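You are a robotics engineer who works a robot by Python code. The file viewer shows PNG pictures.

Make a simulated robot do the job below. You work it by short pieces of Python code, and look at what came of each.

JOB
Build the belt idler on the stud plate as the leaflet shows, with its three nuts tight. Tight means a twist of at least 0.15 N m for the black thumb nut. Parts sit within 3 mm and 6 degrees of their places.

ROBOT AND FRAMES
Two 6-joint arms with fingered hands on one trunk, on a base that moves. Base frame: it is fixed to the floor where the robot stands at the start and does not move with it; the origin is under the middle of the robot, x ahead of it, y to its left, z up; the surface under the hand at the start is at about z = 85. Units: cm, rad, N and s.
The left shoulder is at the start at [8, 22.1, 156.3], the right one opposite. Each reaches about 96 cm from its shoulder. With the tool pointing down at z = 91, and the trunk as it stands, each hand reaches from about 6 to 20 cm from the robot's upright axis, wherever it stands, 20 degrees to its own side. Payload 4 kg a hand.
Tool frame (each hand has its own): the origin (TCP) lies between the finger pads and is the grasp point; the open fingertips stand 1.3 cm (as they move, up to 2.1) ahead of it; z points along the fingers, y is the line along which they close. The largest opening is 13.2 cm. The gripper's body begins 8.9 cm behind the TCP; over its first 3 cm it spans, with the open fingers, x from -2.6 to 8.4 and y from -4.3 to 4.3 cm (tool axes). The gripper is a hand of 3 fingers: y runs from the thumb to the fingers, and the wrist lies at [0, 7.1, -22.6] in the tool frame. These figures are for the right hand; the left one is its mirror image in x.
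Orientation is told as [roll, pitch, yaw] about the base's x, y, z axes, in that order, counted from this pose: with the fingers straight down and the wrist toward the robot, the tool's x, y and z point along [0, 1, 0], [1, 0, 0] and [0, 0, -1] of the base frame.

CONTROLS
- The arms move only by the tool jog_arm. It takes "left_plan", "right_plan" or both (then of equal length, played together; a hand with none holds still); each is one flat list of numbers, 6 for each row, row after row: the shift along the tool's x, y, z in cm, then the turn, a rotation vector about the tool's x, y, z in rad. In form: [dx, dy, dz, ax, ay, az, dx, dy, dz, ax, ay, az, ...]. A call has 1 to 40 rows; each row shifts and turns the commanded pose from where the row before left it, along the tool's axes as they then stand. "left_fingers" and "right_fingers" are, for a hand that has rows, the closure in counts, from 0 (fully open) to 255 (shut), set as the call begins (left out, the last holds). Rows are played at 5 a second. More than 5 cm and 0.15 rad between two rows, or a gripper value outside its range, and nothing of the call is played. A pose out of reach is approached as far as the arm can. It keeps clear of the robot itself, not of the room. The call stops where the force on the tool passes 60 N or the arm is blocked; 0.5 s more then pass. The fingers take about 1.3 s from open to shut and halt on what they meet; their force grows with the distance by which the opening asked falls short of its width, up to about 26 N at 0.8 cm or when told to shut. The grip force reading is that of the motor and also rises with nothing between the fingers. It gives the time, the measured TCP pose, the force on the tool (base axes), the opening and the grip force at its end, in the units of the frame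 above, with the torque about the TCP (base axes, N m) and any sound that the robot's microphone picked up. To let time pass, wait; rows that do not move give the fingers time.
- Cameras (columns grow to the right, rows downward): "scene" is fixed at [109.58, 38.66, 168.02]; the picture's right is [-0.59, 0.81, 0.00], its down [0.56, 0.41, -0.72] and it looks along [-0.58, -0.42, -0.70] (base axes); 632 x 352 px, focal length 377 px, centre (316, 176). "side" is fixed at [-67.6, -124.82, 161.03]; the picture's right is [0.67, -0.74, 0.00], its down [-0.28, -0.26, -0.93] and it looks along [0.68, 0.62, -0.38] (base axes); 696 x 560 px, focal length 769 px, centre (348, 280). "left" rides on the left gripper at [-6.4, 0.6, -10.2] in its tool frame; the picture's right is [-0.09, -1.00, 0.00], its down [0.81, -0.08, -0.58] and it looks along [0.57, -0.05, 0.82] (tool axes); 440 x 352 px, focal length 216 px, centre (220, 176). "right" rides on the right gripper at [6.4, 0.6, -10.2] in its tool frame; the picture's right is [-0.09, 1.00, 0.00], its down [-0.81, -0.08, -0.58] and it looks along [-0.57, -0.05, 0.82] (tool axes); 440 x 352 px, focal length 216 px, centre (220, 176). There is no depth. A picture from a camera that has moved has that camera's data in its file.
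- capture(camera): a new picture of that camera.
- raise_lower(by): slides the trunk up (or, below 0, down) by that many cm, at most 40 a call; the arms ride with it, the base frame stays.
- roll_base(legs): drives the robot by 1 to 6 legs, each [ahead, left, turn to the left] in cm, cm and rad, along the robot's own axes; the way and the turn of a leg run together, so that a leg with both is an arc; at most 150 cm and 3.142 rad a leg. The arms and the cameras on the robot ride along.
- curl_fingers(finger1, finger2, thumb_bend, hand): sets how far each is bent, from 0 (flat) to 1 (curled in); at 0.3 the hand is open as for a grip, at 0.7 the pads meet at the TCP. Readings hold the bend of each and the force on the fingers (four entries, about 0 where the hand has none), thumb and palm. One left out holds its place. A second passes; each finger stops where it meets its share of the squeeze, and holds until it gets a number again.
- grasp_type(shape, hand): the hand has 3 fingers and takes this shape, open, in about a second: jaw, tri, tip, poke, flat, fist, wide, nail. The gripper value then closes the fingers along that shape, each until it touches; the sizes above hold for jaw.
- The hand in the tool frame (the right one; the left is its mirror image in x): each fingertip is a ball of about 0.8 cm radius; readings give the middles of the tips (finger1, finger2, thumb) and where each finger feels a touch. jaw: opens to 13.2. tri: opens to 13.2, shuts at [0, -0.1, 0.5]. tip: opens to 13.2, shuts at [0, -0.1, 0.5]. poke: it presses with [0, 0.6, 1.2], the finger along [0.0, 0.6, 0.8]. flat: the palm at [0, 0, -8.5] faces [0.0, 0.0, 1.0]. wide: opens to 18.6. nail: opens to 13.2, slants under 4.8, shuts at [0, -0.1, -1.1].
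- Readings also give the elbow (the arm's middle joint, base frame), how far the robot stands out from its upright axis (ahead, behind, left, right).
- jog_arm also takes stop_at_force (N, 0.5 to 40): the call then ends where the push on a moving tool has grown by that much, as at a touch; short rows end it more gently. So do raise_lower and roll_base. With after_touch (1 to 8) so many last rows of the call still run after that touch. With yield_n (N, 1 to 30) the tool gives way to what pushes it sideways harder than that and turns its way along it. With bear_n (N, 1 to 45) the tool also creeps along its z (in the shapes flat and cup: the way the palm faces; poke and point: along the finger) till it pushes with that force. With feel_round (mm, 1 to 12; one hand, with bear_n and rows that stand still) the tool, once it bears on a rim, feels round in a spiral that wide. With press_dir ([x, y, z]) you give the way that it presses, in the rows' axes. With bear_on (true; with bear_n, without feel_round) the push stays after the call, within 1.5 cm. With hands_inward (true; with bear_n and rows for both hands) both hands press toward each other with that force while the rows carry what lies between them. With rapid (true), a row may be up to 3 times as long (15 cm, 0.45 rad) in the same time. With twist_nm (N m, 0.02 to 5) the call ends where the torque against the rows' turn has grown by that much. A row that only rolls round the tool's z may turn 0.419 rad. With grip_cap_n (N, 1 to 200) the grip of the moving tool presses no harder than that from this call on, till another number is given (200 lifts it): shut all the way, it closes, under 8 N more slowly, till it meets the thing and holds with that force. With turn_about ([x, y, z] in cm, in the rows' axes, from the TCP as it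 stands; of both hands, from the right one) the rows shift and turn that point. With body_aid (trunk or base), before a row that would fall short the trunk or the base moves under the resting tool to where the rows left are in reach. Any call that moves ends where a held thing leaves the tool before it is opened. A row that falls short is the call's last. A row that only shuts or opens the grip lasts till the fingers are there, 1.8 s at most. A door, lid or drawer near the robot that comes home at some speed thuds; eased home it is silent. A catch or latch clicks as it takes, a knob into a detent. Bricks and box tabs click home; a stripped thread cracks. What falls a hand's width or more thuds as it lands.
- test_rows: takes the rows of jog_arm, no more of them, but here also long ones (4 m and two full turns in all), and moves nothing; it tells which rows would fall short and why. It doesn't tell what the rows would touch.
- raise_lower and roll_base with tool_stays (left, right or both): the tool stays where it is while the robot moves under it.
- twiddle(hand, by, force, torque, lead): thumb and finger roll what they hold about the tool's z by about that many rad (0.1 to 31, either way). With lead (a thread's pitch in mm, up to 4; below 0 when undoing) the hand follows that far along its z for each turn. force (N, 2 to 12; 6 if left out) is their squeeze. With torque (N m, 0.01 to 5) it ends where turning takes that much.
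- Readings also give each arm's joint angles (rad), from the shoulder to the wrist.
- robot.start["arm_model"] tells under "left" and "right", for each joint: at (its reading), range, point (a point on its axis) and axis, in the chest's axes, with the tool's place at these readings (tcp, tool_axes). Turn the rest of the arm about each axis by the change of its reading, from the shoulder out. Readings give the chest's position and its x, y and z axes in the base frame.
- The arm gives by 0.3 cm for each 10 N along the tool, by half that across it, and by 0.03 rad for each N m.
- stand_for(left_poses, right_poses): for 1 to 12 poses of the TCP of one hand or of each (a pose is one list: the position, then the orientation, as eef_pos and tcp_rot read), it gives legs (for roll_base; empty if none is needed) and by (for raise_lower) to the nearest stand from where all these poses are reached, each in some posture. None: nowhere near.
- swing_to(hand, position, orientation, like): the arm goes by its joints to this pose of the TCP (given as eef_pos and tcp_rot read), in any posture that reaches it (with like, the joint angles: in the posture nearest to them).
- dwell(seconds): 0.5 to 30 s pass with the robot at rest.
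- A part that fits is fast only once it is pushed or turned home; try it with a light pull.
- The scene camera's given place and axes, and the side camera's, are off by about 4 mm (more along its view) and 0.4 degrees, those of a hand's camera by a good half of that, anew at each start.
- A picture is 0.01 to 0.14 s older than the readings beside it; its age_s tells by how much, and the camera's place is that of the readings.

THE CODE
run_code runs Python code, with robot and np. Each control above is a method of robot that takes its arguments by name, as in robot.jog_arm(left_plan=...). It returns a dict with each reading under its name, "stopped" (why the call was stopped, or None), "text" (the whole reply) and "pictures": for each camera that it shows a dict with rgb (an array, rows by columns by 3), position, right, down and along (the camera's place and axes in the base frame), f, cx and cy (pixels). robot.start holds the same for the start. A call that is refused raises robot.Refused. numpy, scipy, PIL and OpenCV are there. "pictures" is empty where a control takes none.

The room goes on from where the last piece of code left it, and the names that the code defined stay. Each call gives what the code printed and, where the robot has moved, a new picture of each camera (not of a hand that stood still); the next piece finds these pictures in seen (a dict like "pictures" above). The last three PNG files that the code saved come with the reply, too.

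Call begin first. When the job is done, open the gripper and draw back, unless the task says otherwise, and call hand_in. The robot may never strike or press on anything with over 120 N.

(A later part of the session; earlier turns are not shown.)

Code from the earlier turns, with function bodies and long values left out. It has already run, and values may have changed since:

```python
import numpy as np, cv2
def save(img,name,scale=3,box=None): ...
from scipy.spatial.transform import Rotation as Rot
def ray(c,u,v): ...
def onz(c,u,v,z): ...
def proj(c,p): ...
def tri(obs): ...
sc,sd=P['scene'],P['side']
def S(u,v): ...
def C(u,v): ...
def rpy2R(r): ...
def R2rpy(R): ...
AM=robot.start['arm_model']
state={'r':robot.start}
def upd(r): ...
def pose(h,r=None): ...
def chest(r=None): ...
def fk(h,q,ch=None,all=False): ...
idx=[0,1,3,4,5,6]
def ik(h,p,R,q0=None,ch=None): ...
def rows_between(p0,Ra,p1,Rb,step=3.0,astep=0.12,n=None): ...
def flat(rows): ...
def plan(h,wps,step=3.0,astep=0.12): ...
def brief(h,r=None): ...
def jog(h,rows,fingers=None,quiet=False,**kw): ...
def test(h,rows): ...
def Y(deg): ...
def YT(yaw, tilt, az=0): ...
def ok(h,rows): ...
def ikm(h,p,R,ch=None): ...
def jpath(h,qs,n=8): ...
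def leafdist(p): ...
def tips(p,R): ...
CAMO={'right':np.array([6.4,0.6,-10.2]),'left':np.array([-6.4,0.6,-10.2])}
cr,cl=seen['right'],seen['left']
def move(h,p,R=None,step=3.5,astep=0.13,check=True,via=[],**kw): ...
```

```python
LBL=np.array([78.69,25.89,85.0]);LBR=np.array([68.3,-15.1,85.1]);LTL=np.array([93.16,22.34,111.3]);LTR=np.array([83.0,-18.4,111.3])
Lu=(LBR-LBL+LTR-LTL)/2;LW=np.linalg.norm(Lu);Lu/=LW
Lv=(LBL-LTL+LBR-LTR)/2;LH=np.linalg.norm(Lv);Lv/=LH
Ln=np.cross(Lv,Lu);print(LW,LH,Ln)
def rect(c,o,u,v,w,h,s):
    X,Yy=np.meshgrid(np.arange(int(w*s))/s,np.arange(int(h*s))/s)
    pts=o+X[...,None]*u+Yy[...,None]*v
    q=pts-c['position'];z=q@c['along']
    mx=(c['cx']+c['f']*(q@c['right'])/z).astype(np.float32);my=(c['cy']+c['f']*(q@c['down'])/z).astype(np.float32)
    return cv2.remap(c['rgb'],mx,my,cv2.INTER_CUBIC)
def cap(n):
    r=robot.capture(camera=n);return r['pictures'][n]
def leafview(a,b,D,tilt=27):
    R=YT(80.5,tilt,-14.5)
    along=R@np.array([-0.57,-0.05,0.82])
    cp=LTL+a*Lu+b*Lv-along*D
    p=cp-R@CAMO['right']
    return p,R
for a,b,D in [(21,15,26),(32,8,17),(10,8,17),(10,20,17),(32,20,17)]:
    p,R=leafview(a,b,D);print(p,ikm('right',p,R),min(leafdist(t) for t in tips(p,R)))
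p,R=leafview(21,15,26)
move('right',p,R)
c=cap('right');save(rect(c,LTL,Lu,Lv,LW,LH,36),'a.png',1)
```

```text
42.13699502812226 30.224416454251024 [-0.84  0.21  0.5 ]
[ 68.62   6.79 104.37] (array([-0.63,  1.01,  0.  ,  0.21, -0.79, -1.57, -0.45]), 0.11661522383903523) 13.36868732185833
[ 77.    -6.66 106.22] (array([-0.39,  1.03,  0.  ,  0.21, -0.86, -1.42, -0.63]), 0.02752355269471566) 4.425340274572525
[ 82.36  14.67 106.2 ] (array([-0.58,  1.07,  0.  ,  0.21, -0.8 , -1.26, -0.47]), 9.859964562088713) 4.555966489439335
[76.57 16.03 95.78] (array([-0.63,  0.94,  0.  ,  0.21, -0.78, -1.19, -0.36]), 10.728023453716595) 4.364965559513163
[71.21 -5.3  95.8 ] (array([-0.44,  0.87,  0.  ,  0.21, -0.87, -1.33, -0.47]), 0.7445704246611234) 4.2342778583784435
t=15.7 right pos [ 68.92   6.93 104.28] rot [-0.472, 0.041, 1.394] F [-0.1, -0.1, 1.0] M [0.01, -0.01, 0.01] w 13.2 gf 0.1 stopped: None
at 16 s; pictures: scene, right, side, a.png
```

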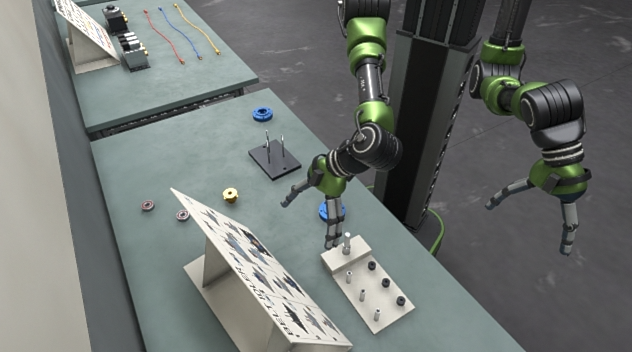

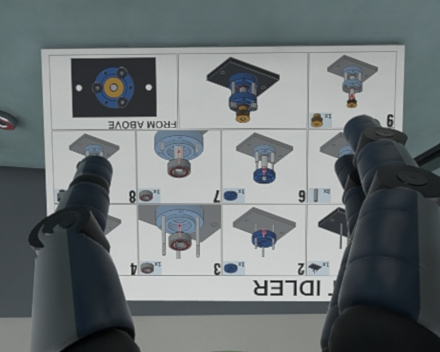

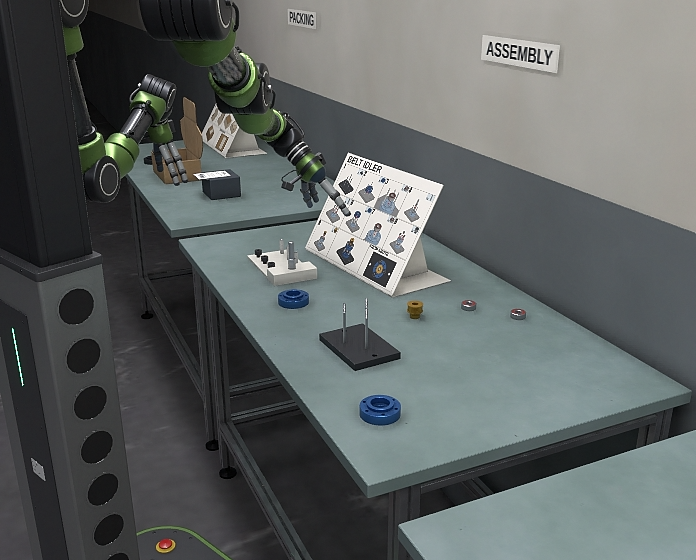

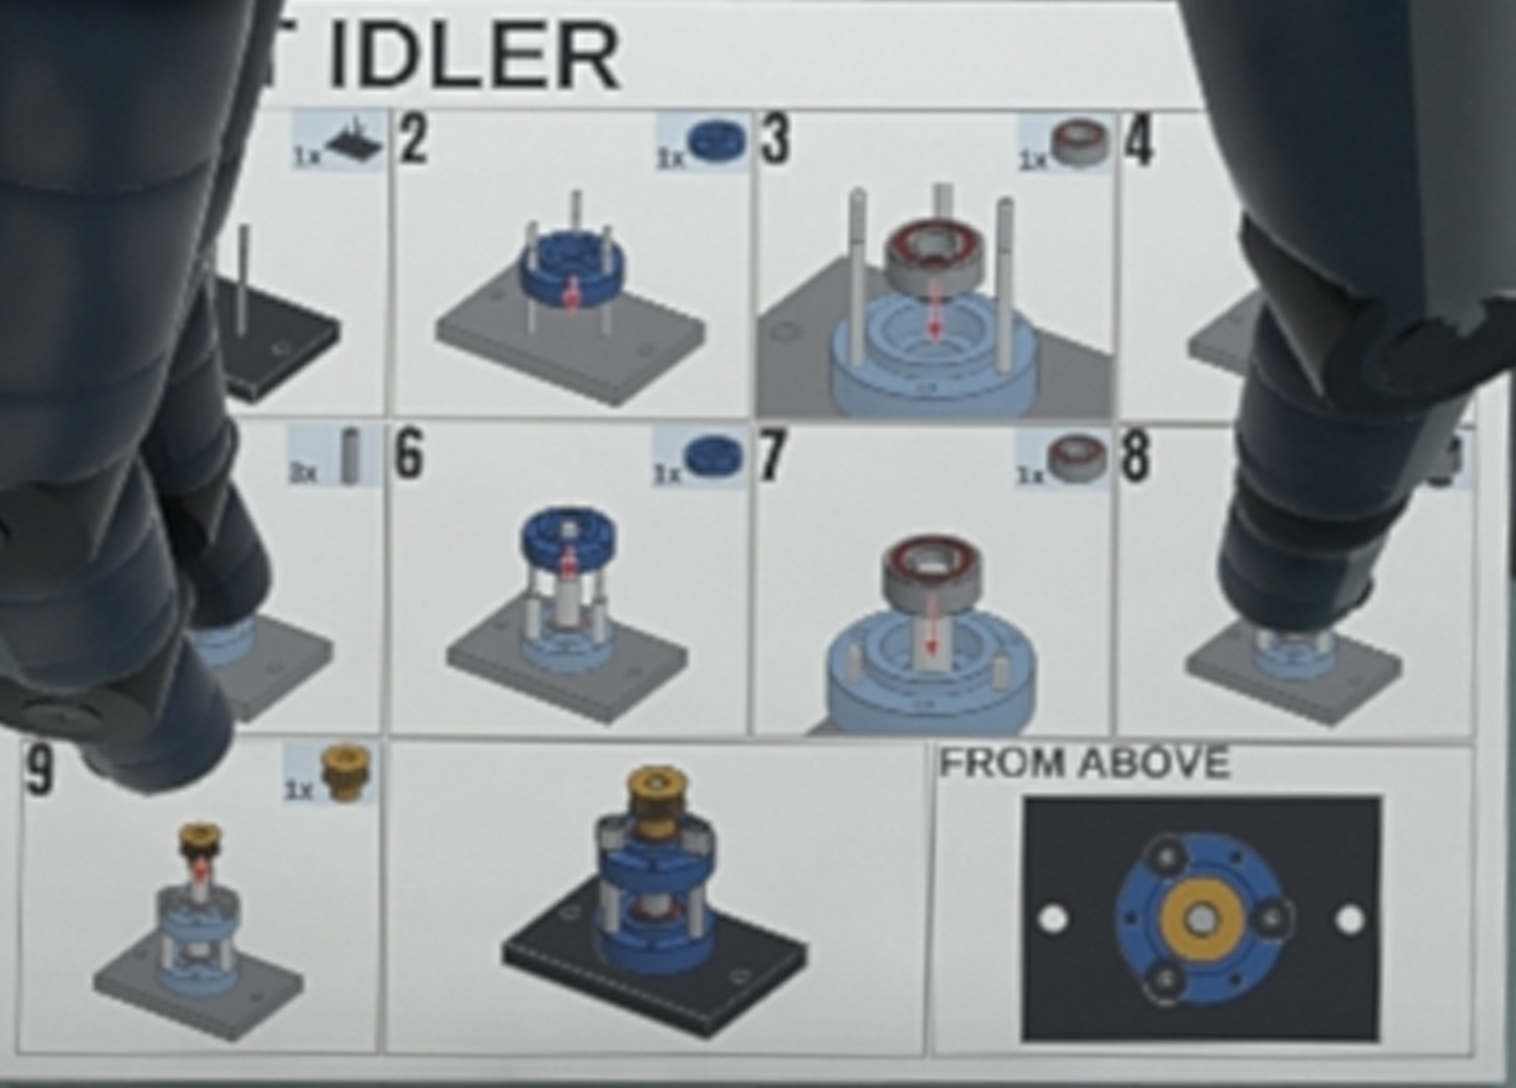

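```python
p,R=leafview(33,11,18);print(p,min(leafdist(t) for t in tips(p,R)))
move('right',p,R)
c=cap('right');save(rect(c,LTL+20*Lu+2*Lv,Lu,Lv,22,20,60),'a.png',1)
p,R=leafview(26,19,19);print(p,min(leafdist(t) for t in tips(p,R)))
move('right',p,R)
c=cap('right');save(rect(c,LTL+10*Lu+19*Lv,Lu,Lv,32,11,50),'b.png',1)
```

```text
[ 74.45  -7.07 104.09] 5.3704363755379445
t=18.0 right pos [ 74.31  -7.43 104.19] rot [-0.471, 0.042, 1.396] F [0.5, 0.6, -0.1] M [0.01, -0.01, 0.02] w 13.2 gf 0.0 stopped: None
[71.44  0.84 97.61] 6.283360527092173
right hand would fall short: row 3, 4 (row 3: the arm is stretched; short by 2.5 cm and 0.0 rad; the last pose is in reach with the trunk moved by -5.0 cm; with body_aid the robot looks for a place from which the rows are in reach)
right fingertips at the last pose, as now bent (base frame): [[71.8, 8.3, 96.3], [73.9, 7.9, 97.3], [70.2, -6.5, 97.4]]
Traceback (most recent call last):
  File "code11", line 6, in <module>
    move('right',p,R)
    ~~~~^^^^^^^^^^^^^
  File "code9", line 10, in move
    if check and not ok(h,rows): raise Exception('short')
                                 ^^^^^^^^^^^^^^^^^^^^^^^^
Exception: short
at 18 s; pictures: scene, right, side, a.png
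```

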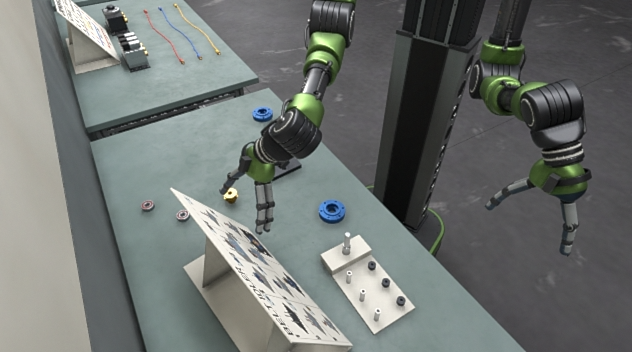

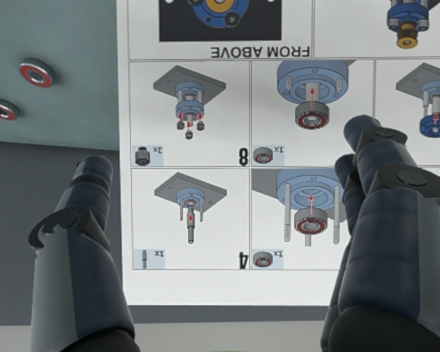

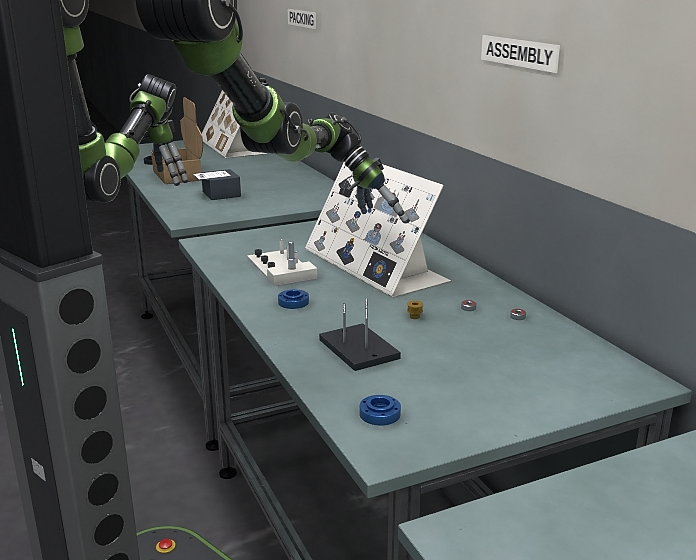

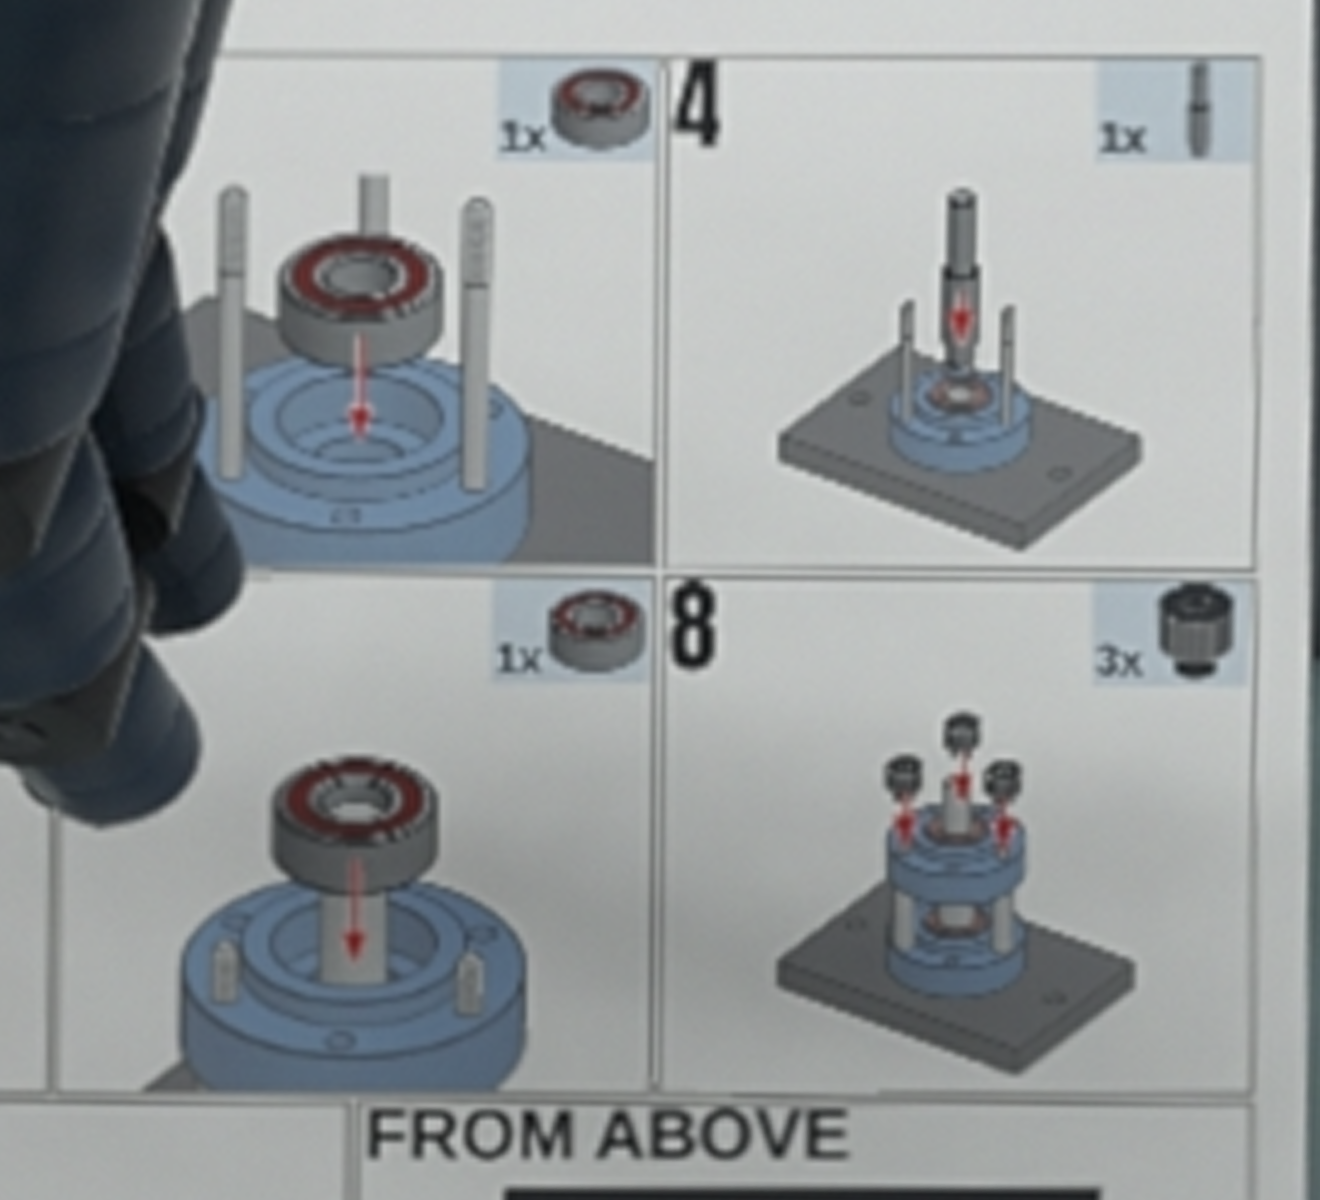

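```python
p,R=leafview(24,11,26);move('right',p,R)
move('left',[45,52,118],YT(-115,25,0))
r=upd(robot.raise_lower(by=-16,tool_stays='both'));print(r['text'])
```

```text
t=19.4 right pos [ 69.76   3.42 107.71] rot [-0.467, 0.037, 1.394] F [-0.7, -0.1, -0.7] M [0.02, -0.01, -0.03] w 13.2 gf 0.0 stopped: None
t=21.0 left pos [ 44.81  51.89 118.  ] rot [0.394, 0.177, -1.97] F [0.2, -0.2, -0.2] M [0.02, 0.02, 0.0] w 13.19 gf 0.1 stopped: None
time: 23.6
left_eef_pos: [44.78, 51.89, 118.04]
left_tcp_rot: [0.396, 0.178, -1.968]
left_wrist_force: [0.2, 0.0, 0.2]
left_moment: [-0.01, 0.03, 0.02]
left_gripper_width: 13.19
left_finger_force: 0.0
left_shape: jaw
left_bend: [0.3, 0.3, 0.3]
left_finger forces: [0.0, 0.0, 0.1, 0.1, 0.0, 0.1]
left_fingertips: [[-1.18, 7.3, 0.48], [1.22, 7.41, 0.44], [0.04, -7.46, 0.42]]
left_joint angles: [0.759, 0.302, 0.0, 2.374, -0.035, -1.724, -2.637]
left_elbow: [18.51, 32.08, 108.66]
right_eef_pos: [69.71, 3.39, 107.76]
right_tcp_rot: [-0.468, 0.037, 1.394]
right_wrist_force: [-0.4, -0.4, -1.4]
right_moment: [0.03, 0.04, 0.02]
right_gripper_width: 13.2
right_finger_force: 0.1
right_shape: jaw
right_bend: [0.3, 0.3, 0.3]
right_finger forces: [0.1, 0.0, 0.1, 0.0, 0.0, 0.0]
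right_fingertips: [[1.19, 7.46, 0.49], [-1.17, 7.36, 0.48], [0.02, -7.53, 0.41]]
right_joint angles: [-0.583, 0.806, 0.0, 1.105, -0.916, -2.0, -1.012]
right_elbow: [32.61, -5.55, 119.69]
right hand out of reach, approached as far as the arm can: row 1
trunk travel left (down, up): [-68.5, 15.5]
robot x, y, heading: [-0.06, 0.16, 0.001]
stands out: [73.4, 29.0, 60.1, 31.8]
chest position: [0.37, 0.23, 143.31]
chest axes: [[1.0, 0.0, -0.0026], [0.0, 1.0, -0.0016], [0.0026, 0.0016, 1.0]]
at 24 s; pictures: scene, right, left, side
```

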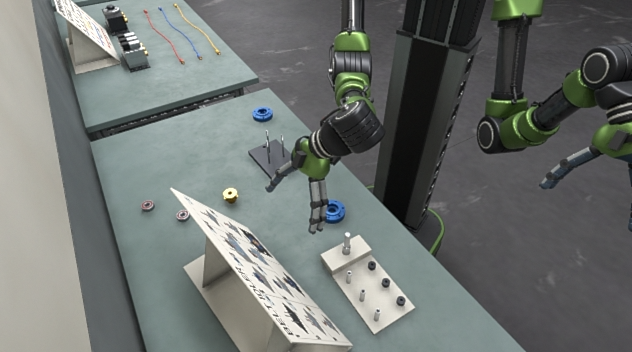

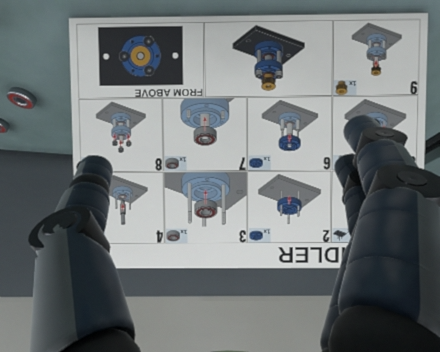

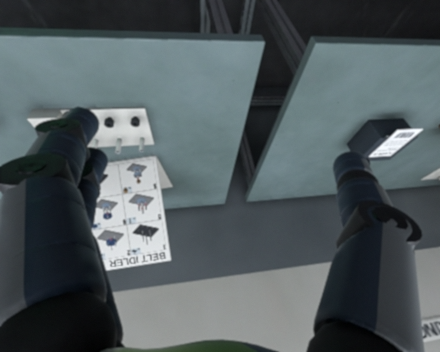

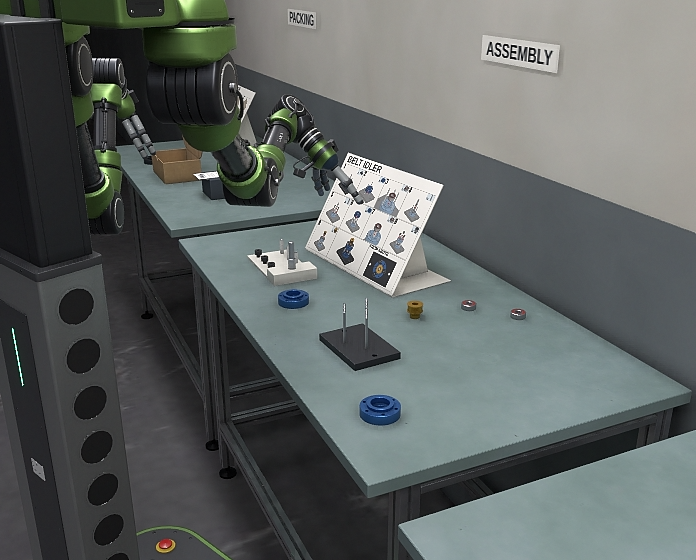

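```python
def leafview2(a,b,D,yaw=100,tilt=30,az=5):
    R=YT(yaw,tilt,az)
    along=R@np.array([-0.57,-0.05,0.82])
    cp=LTL+a*Lu+b*Lv-along*D
    return cp-R@CAMO['right'],R
for a,b,D in [(10,11,20),(10,19,20),(26,20,19)]:
    p,R=leafview2(a,b,D);print(p,ikm('right',p,R),min(leafdist(t) for t in tips(p,R)))
p,R=leafview2(10,12,20);move('right',p,R,via=[([71,6,104],YT(90,32,-5))])
c=cap('right');save(rect(c,LTL+0*Lu+0*Lv,Lu,Lv,22,30,48),'a.png',1)
p,R=leafview2(26,20,19);move('right',p,R)
c=cap('right');save(rect(c,LTL+10*Lu+19*Lv,Lu,Lv,32,11,50),'b.png',1)
```

```text
[ 78.    13.2  104.62] (array([-0.61,  1.2 ,  0.  ,  0.21,  2.25,  1.38,  2.37]), 1.0226274448460135) 4.994819279142047
[74.14 14.11 97.67] (array([-0.66,  1.1 ,  0.  ,  0.21,  2.24,  1.36,  2.47]), 0.8601638536358386) 4.867476067452451
[70.66 -1.22 96.4 ] (array([-0.49,  0.55,  0.  ,  1.2 , -0.86, -1.54, -1.13]), 5.571518500357627e-13) 3.8066760251834784
right hand would fall short: row 5 (row 5: the arm is stretched; short by 1.2 cm and 0.017 rad; the last pose is in reach with the trunk moved by -5.0 cm; with body_aid the robot looks for a place from which the rows are in reach)
right fingertips at the last pose, as now bent (base frame): [[75.5, 20.5, 102.5], [77.6, 20.9, 103.7], [79.0, 6.0, 103.8]]
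Traceback (most recent call last):
  File "code13", line 9, in <module>
    p,R=leafview2(10,12,20);move('right',p,R,via=[([71,6,104],YT(90,32,-5))])
                            ~~~~^^^^^^^^^^^^^^^^^^^^^^^^^^^^^^^^^^^^^^^^^^^^^
  File "code9", line 10, in move
    if check and not ok(h,rows): raise Exception('short')
                                 ^^^^^^^^^^^^^^^^^^^^^^^^
Exception: short
at 24 s; pictures: scene, side
```

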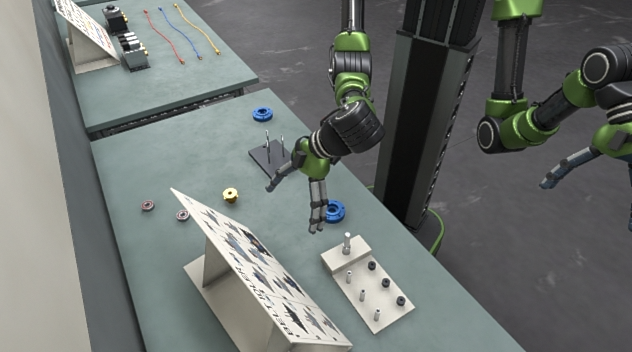

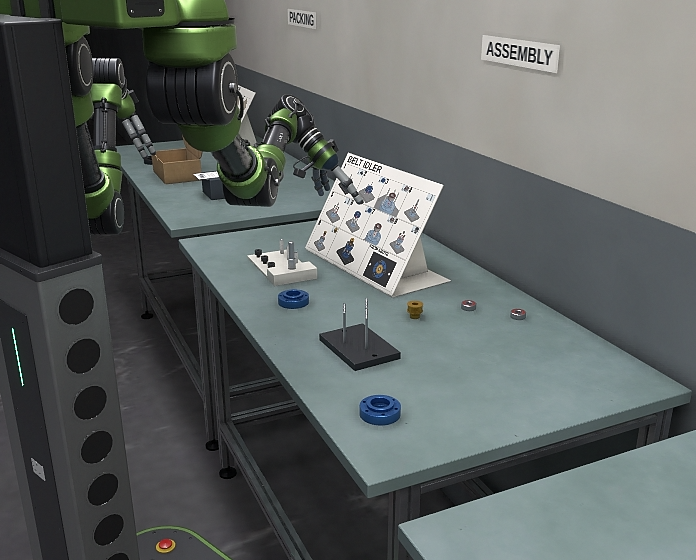

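```python
p,R=leafview2(9,12,23,yaw=105,az=10);print(p,min(leafdist(t) for t in tips(p,R)));move('right',p,R,via=[([71,6,104],YT(90,32,-5))])
c=cap('right');save(rect(c,LTL+0*Lu+0*Lv,Lu,Lv,22,30,48),'a.png',1)
p,R=leafview2(26,19,20.5);move('right',p,R,via=[([71,2,102],None)])
c=cap('right');save(rect(c,LTL+10*Lu+19*Lv,Lu,Lv,32,11,50),'b.png',1)
```

```text
[ 75.18  13.17 105.02] 7.0484843345204755
t=25.2 right pos [ 75.1   13.19 104.99] rot [-0.519, 0.048, 1.821] F [-0.2, -1.0, 0.2] M [-0.02, 0.0, -0.01] w 13.2 gf 0.1 stopped: None
t=27.0 right pos [69.97 -1.32 97.91] rot [-0.527, 0.041, 1.735] F [0.2, -0.9, -0.3] M [-0.02, -0.04, 0.01] w 13.2 gf 0.0 stopped: None
at 27 s; pictures: scene, right, side, a.png, b.png
```

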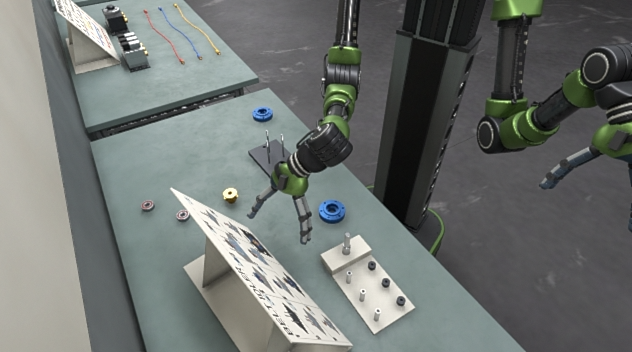

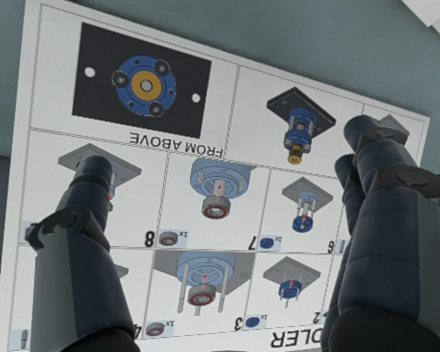

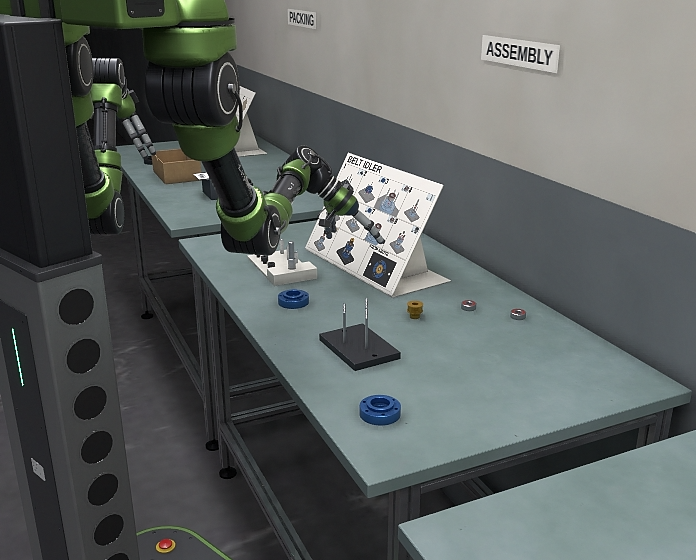

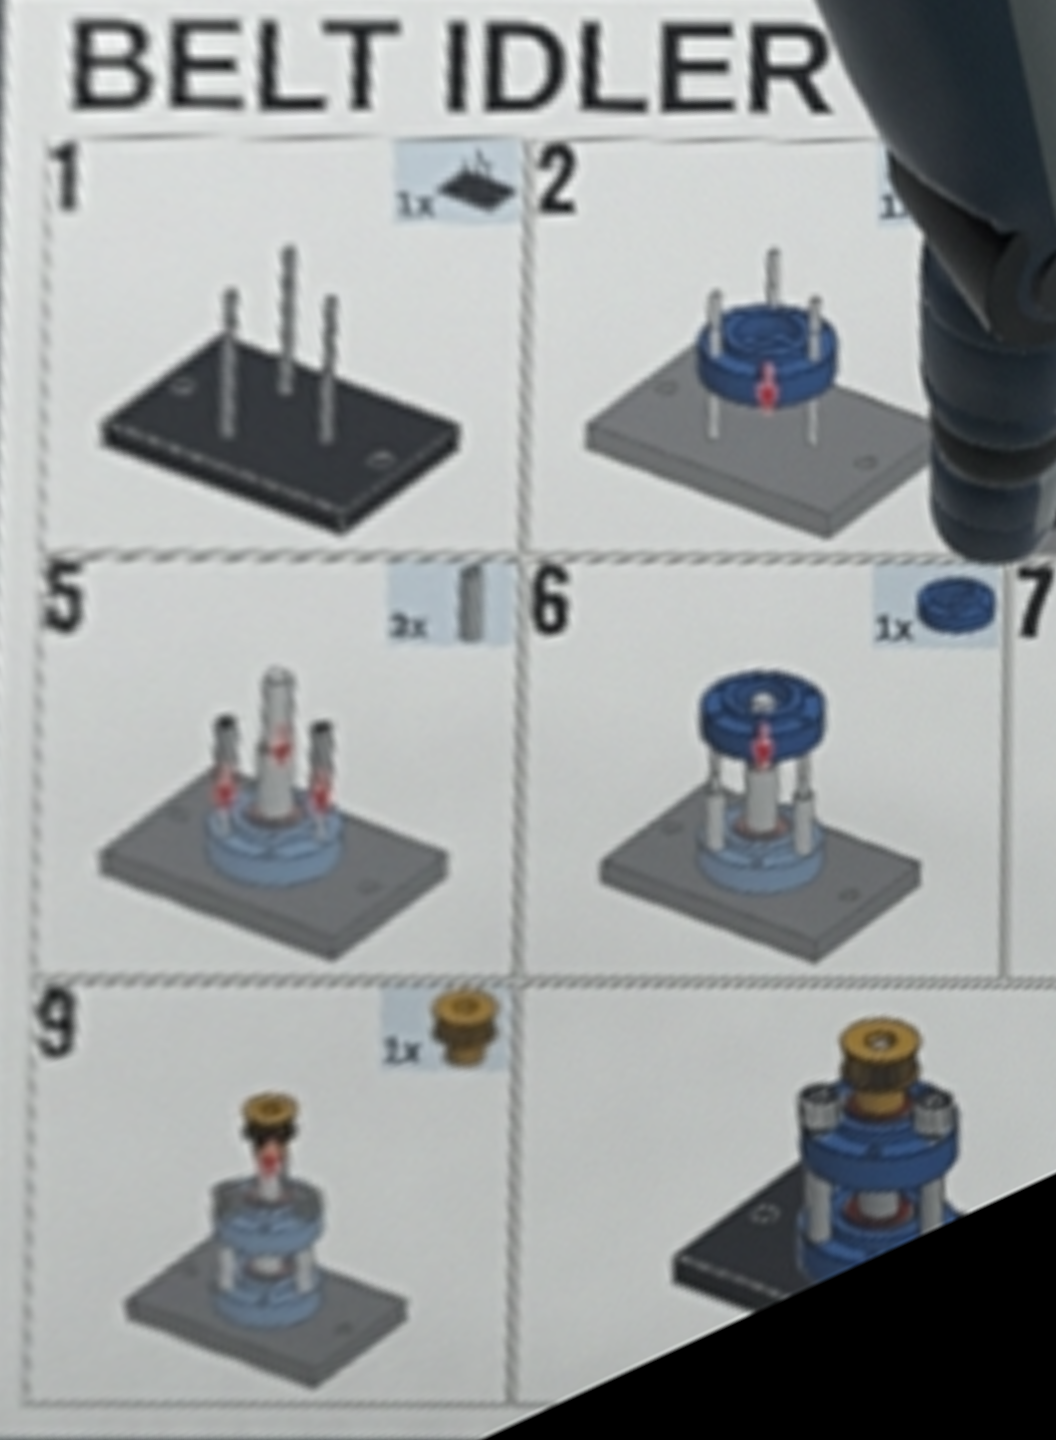

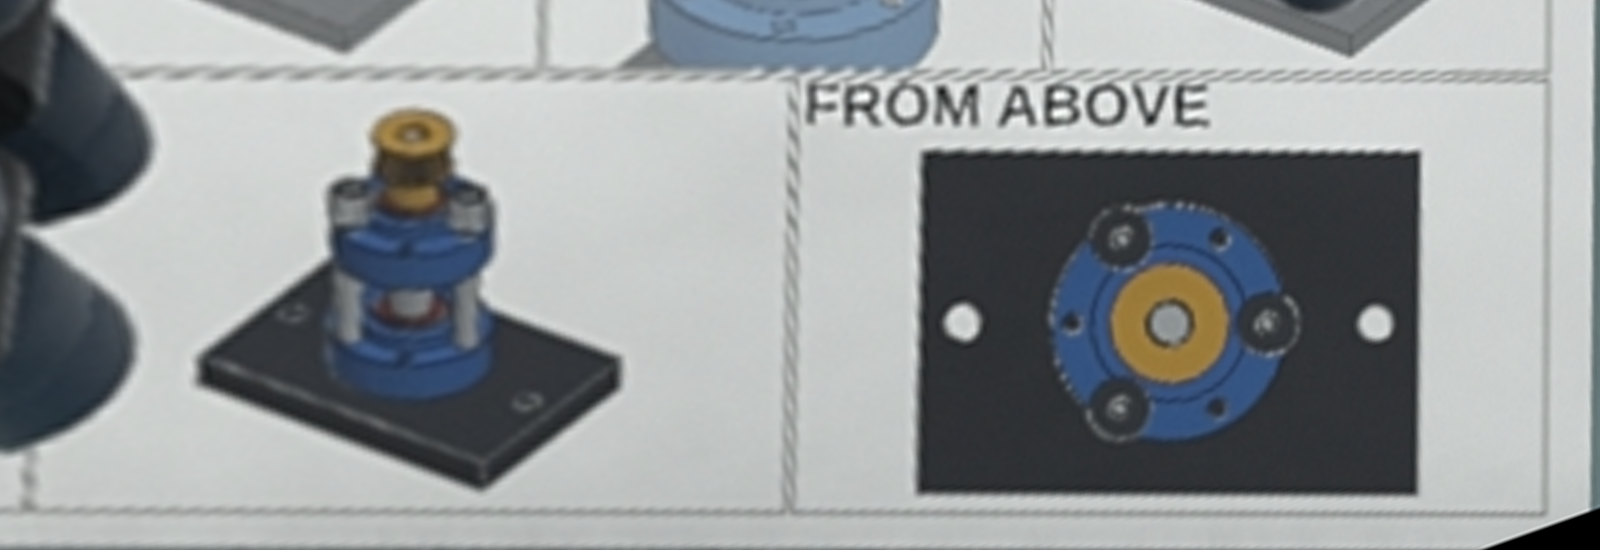

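```python
def margin(h,q):
    rg=np.array(AM[h]['range']).copy();rg[3,0]=0.25
    return min(min(q[i]-rg[i,0],rg[i,1]-q[i]) for i in idx)
def ik2(h,p,R,cz):
    ch=(np.array([0.4,0.1,cz]),np.eye(3))
    best=None
    for q0 in ([0,0.2,0,1.5,-0.6,-1.4,-1.6],[0,0.2,0,1.5,0.6,-1.4,1.6]):
        q,e=ik(h,np.array(p,float),R,q0,ch)
        if e<0.02 and q[5]<0: return q,margin(h,q)
    return q,-1
pts={'plate90':(42.5,-27,89),'plate103':(42.5,-27,104),'blue1':(25.8,-47,87),'blue2':(50,1,87),'brass':(63.4,-26,87),'b1':(76,-32.5,86),'b2':(79.4,-44,86),'shaft':(60.4,12.2,93),'sp3':(70.4,26.8,89),'nut3':(64,29.5,87)}
yaws=[60,75,90,105,120,135,150,165,180,195,210,240,270]
print(' '*16,yaws)
for n,p in pts.items():
    for cz in (156,143,130):
        print(f'{n:10s}',cz,' '.join(f"{ik2('right',p,Y(y),cz)[1]:5.2f}" for y in yaws))
```

```text
[60, 75, 90, 105, 120, 135, 150, 165, 180, 195, 210, 240, 270]
plate90    156  0.17  0.31  0.47  0.64  0.81  0.83  0.49  0.07  0.12  0.53  0.86  0.62  0.29
plate90    143 -1.00  0.02  0.18  0.34  0.51  0.50  0.34  0.02  0.05  0.37  0.50  0.33  0.00
plate90    130 -1.00 -1.00 -1.00  0.04  0.17  0.22  0.19 -1.00 -1.00  0.20  0.23  0.02 -1.00
plate103   156 -1.00 -1.00  0.13  0.30  0.46  0.45  0.32  0.01  0.04  0.35  0.45  0.28 -1.00
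plate103   143 -1.00 -1.00 -1.00 -1.00  0.12  0.19  0.16 -1.00 -1.00  0.16  0.19 -1.00 -1.00
plate103   130 -1.00 -1.00 -1.00 -1.00 -1.00 -1.00 -1.00 -1.00 -1.00 -1.00 -1.00 -1.00 -1.00
blue1      156  0.68  0.87  0.84  0.52  0.05  0.19  0.63  0.74  0.70  0.64  0.47  0.18 -1.00
blue1      143  0.39  0.49  0.45  0.36  0.00  0.10  0.44  0.46  0.49  0.35  0.18 -1.00 -1.00
blue1      130  0.08  0.19  0.15  0.12 -1.00  0.04  0.13  0.16  0.19  0.04 -1.00 -1.00 -1.00
blue2      156  0.24  0.28  0.34  0.44  0.56  0.70  0.86  0.95  0.67  0.28 -1.00  0.73  0.83
blue2      143 -1.00 -1.00 -1.00  0.09  0.24  0.39  0.54  0.69  0.48  0.17 -1.00  0.53  0.52
blue2      130 -1.00 -1.00 -1.00 -1.00 -1.00  0.12  0.25  0.37  0.34  0.09 -1.00  0.38  0.23
brass      156 -1.00 -1.00 -1.00  0.29  0.47  0.58  0.65  0.22  0.00  0.47  0.61  0.38 -1.00
brass      143  0.13  0.24  0.37  0.51  0.66  0.73  0.44  0.11 -1.00  0.29  0.60  0.58  0.30
brass      130 -1.00 -1.00  0.10  0.24  0.37  0.48  0.31  0.05 -1.00  0.20  0.45  0.30  0.03
b1         156 -1.00 -1.00 -1.00 -1.00 -1.00 -1.00 -1.00 -1.00 -1.00 -1.00 -1.00 -1.00 -1.00
b1         143 -1.00 -1.00 -1.00 -1.00 -1.00 -1.00  0.25  0.05  0.13  0.23 -1.00 -1.00 -1.00
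b1         130 -1.00 -1.00  0.20  0.46  0.62  0.60  0.30 -1.00  0.05  0.36  0.65  0.43 -1.00
b2         156 -1.00 -1.00 -1.00 -1.00 -1.00 -1.00 -1.00 -1.00 -1.00 -1.00 -1.00 -1.00 -1.00
b2         143 -1.00 -1.00 -1.00 -1.00 -1.00 -1.00 -1.00 -1.00 -1.00 -1.00 -1.00 -1.00 -1.00
b2         130 -1.00 -1.00 -1.00 -1.00 -1.00  0.05  0.19 -1.00  0.22 -1.00 -1.00 -1.00 -1.00
shaft      156 -1.00 -1.00 -1.00 -1.00 -1.00 -1.00 -1.00  0.32  0.46  0.40 -1.00  0.50  0.17
shaft      143 -1.00 -1.00 -1.00  0.24  0.33  0.45  0.57  0.70  0.55  0.25 -1.00  0.43  0.63
shaft      130 -1.00 -1.00 -1.00 -1.00  0.06  0.19  0.31  0.42  0.41  0.17 -1.00  0.31  0.36
sp3        156 -1.00 -1.00 -1.00 -1.00 -1.00 -1.00 -1.00 -1.00 -1.00 -1.00 -1.00 -1.00 -1.00
sp3        143 -1.00 -1.00 -1.00 -1.00 -1.00 -1.00 -1.00 -1.00 -1.00 -1.00 -1.00 -1.00 -1.00
sp3        130 -1.00 -1.00 -1.00 -1.00 -1.00 -1.00 -1.00 -1.00 -1.00 -1.00 -1.00 -1.00 -1.00
nut3       156 -1.00 -1.00 -1.00 -1.00 -1.00 -1.00 -1.00 -1.00 -1.00 -1.00 -1.00 -1.00 -1.00
nut3       143 -1.00 -1.00 -1.00 -1.00 -1.00 -1.00 -1.00 -1.00 -1.00 -1.00 -1.00 -1.00 -1.00
nut3       130 -1.00 -1.00 -1.00 -1.00 -1.00 -1.00 -1.00 -1.00 -1.00 -1.00 -1.00 -1.00 -1.00
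at 27 s; pictures: none, as the robot has not moved
```

```python
move('right',[62,-3,104],YT(120,15,5))
r=upd(robot.raise_lower(by=12,tool_stays='both'));brief('right');print(r['chest position'])
move('right',[50,1,97],Y(135))
V=[]
def view(h='right',tag=''):
    r=robot.capture(camera=h);c=dict(r['pictures'][h])
    if h+'_eef_pos' in r: upd(r)
    c['p'],c['R']=pose(h);c['h']=h;c['tag']=tag;V.append(c);return c
c=view(tag='blue2');print(robot.capture(camera='right').keys())
print(c['R'].T@(c['position']-c['p']),c['R'].T@c['right'],c['R'].T@c['down'],c['R'].T@c['along'])
save(c,'a.png',3)
```

```text
t=28.4 right pos [ 62.13  -2.92 104.07] rot [-0.235, 0.109, 2.082] F [-0.9, 0.0, -0.4] M [-0.01, -0.02, -0.01] w 13.2 gf 0.0 stopped: None
t=30.8 right pos [ 62.1   -2.91 103.85] rot [-0.235, 0.107, 2.082] F [0.5, -0.2, 0.0] M [-0.03, 0.0, 0.02] w 13.2 gf 0.1 stopped: None
[0.28, 0.21, 155.25]
t=32.4 right pos [50.12  1.   97.25] rot [-0.001, 0.004, 2.36] F [-0.3, -0.3, -0.2] M [0.04, 0.01, 0.02] w 13.2 gf 0.1 stopped: None
dict_keys(['stopped', 'text', 'taken', 'pictures'])
[  6.33   0.58 -10.13] [-0.09  1.   -0.  ] [-0.81 -0.08 -0.58] [-0.57 -0.05  0.82]
at 32 s; pictures: scene, right, side, a.png
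```

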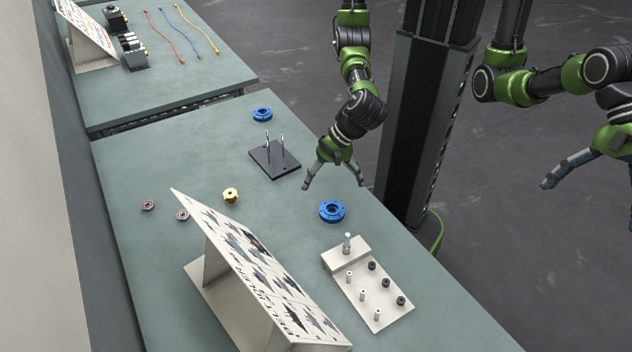

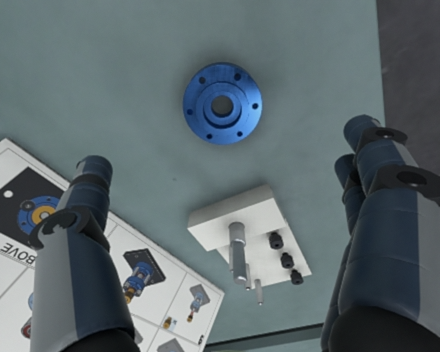

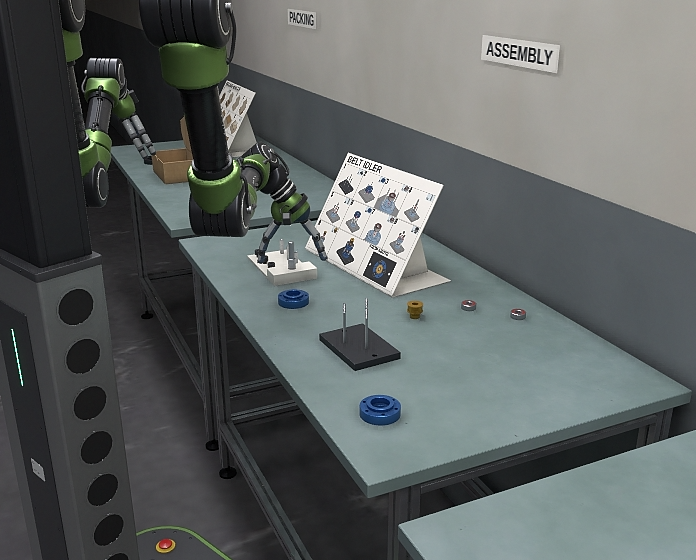

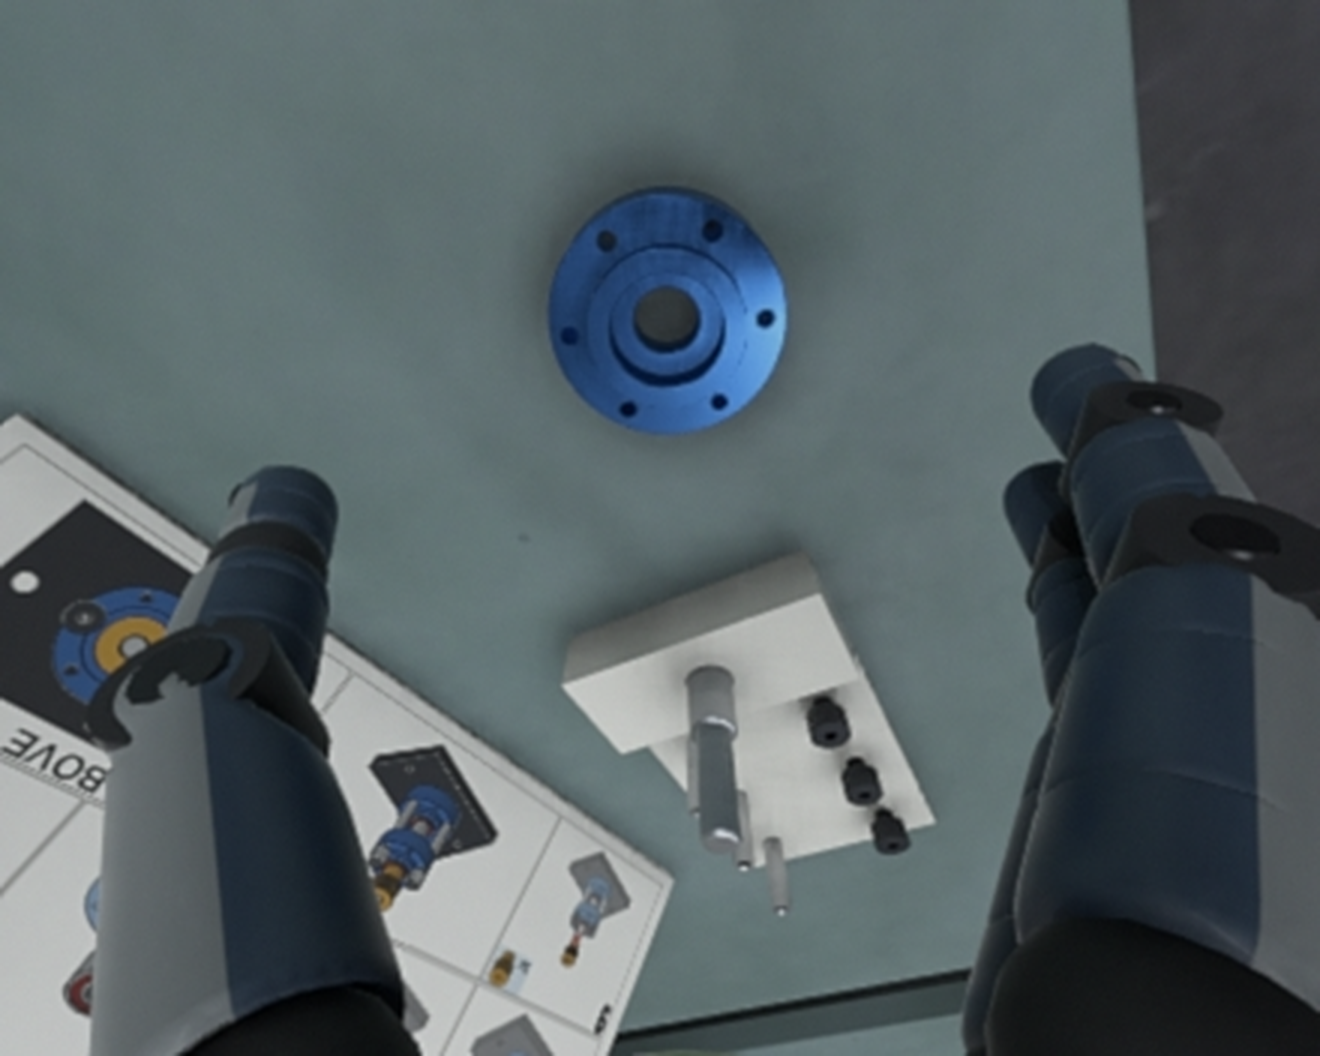

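```python
B2=np.array([50.0,0.9,87.0])
def vpose(target,yaw,tilt,az,dist,off=(0,0)):
    R=YT(yaw,tilt,az);return np.array(target)-R@np.array([off[0],off[1],dist]),R
specs=[(135,0,0,4,(0,0)),(180,0,0,4,(0,0)),(180,0,0,9,(0,2)),(135,0,0,5,(3,-3)),(90,0,0,4,(0,0)),(75,0,0,7,(2,3)),(100,18,10,5,(0,0)),(135,20,45,5,(1,-2)),(150,15,-90,6,(0,1)),(150,15,-150,6,(1,0))]
for s in specs:
    p,R=vpose(B2,*s);print(p,round(min(t[2] for t in tips(p,R)),1),ik2('right',p,R,155.3)[1])
```

```text
[50.   0.9 91. ] 90.5 0.5824855344980815
[50.   0.9 91. ] 90.5 0.5841050445177629
[52.   0.9 96. ] 95.5 0.49287667945117075
[50.    5.14 92.  ] 91.5 0.5396931890418382
[50.   0.9 91. ] 90.5 0.18196318002571754
[51.16 -2.52 94.  ] 93.5 0.015056086092821941
[48.48  0.63 91.76] 90.9 0.3447279734088813
[48.04  1.77 92.04] 91.2 0.7974542527198283
[50.87  1.97 92.92] 91.2 0.5796382928614878
[51.82  2.53 92.57] 91.2 0.5897095871383193
at 32 s; pictures: none, as the robot has not moved
```

```python
specs[5]=(85,0,0,6,(2,3))
for s in specs:
    p,R=vpose(B2,*s)
    move('right',p,R,quiet=True)
    r=upd(robot.dwell(seconds=0.5))
    c=view(tag='blue2')
    print(c['p'],c['p']-p,np.round(Rot.from_matrix(c['R']@R.T).as_rotvec(),4).tolist(),c['R'].T@(c['position']-c['p']),r['stopped'])
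ims=[c['rgb'] for c in V[-10:]]+[np.zeros_like(V[-1]['rgb'])]*2
save(np.vstack([np.hstack(ims[i:i+4]) for i in (0,4,8)]),'a.png',1)
```

```text
[49.78  0.89 91.16] [-0.22 -0.01  0.16] [0.0071, 0.0014, -0.0072] [  6.26   0.39 -10.12] None
[50.07  0.97 90.84] [ 0.07  0.07 -0.16] [-0.002, -0.001, 0.0036] [ 6.43  0.49 -9.97] None
[52.    0.67 95.95] [ 0.   -0.23 -0.05] [-0.002, -0.001, 0.0036] [  6.29   0.56 -10.14] None
[50.09  5.12 92.03] [ 0.09 -0.02  0.03] [-0.0035, 0.0049, 0.0018] [  6.2    0.44 -10.14] None
[50.14  1.1  90.9 ] [ 0.14  0.2  -0.1 ] [0.002, -0.0, -0.0078] [  6.32   0.52 -10.06] None
[51.57 -2.22 93.12] [-0.16  0.04  0.12] [0.0002, 0.002, 0.0045] [  6.31   0.64 -10.04] None
[48.53  0.6  91.62] [ 0.05 -0.03 -0.14] [0.0029, 0.0007, 0.0017] [  6.34   0.66 -10.21] None
[47.97  1.73 92.1 ] [-0.07 -0.04  0.06] [-0.0022, -0.0021, -0.0022] [  6.33   0.53 -10.12] None
[51.03  2.1  93.05] [0.16 0.13 0.13] [0.0021, -0.0003, -0.0026] [  6.37   0.61 -10.04] None
[51.77  2.5  92.34] [-0.05 -0.03 -0.23] [-0.0035, -0.0, 0.0033] [  6.41   0.54 -10.19] None
at 53 s; pictures: scene, right, side, a.png
```

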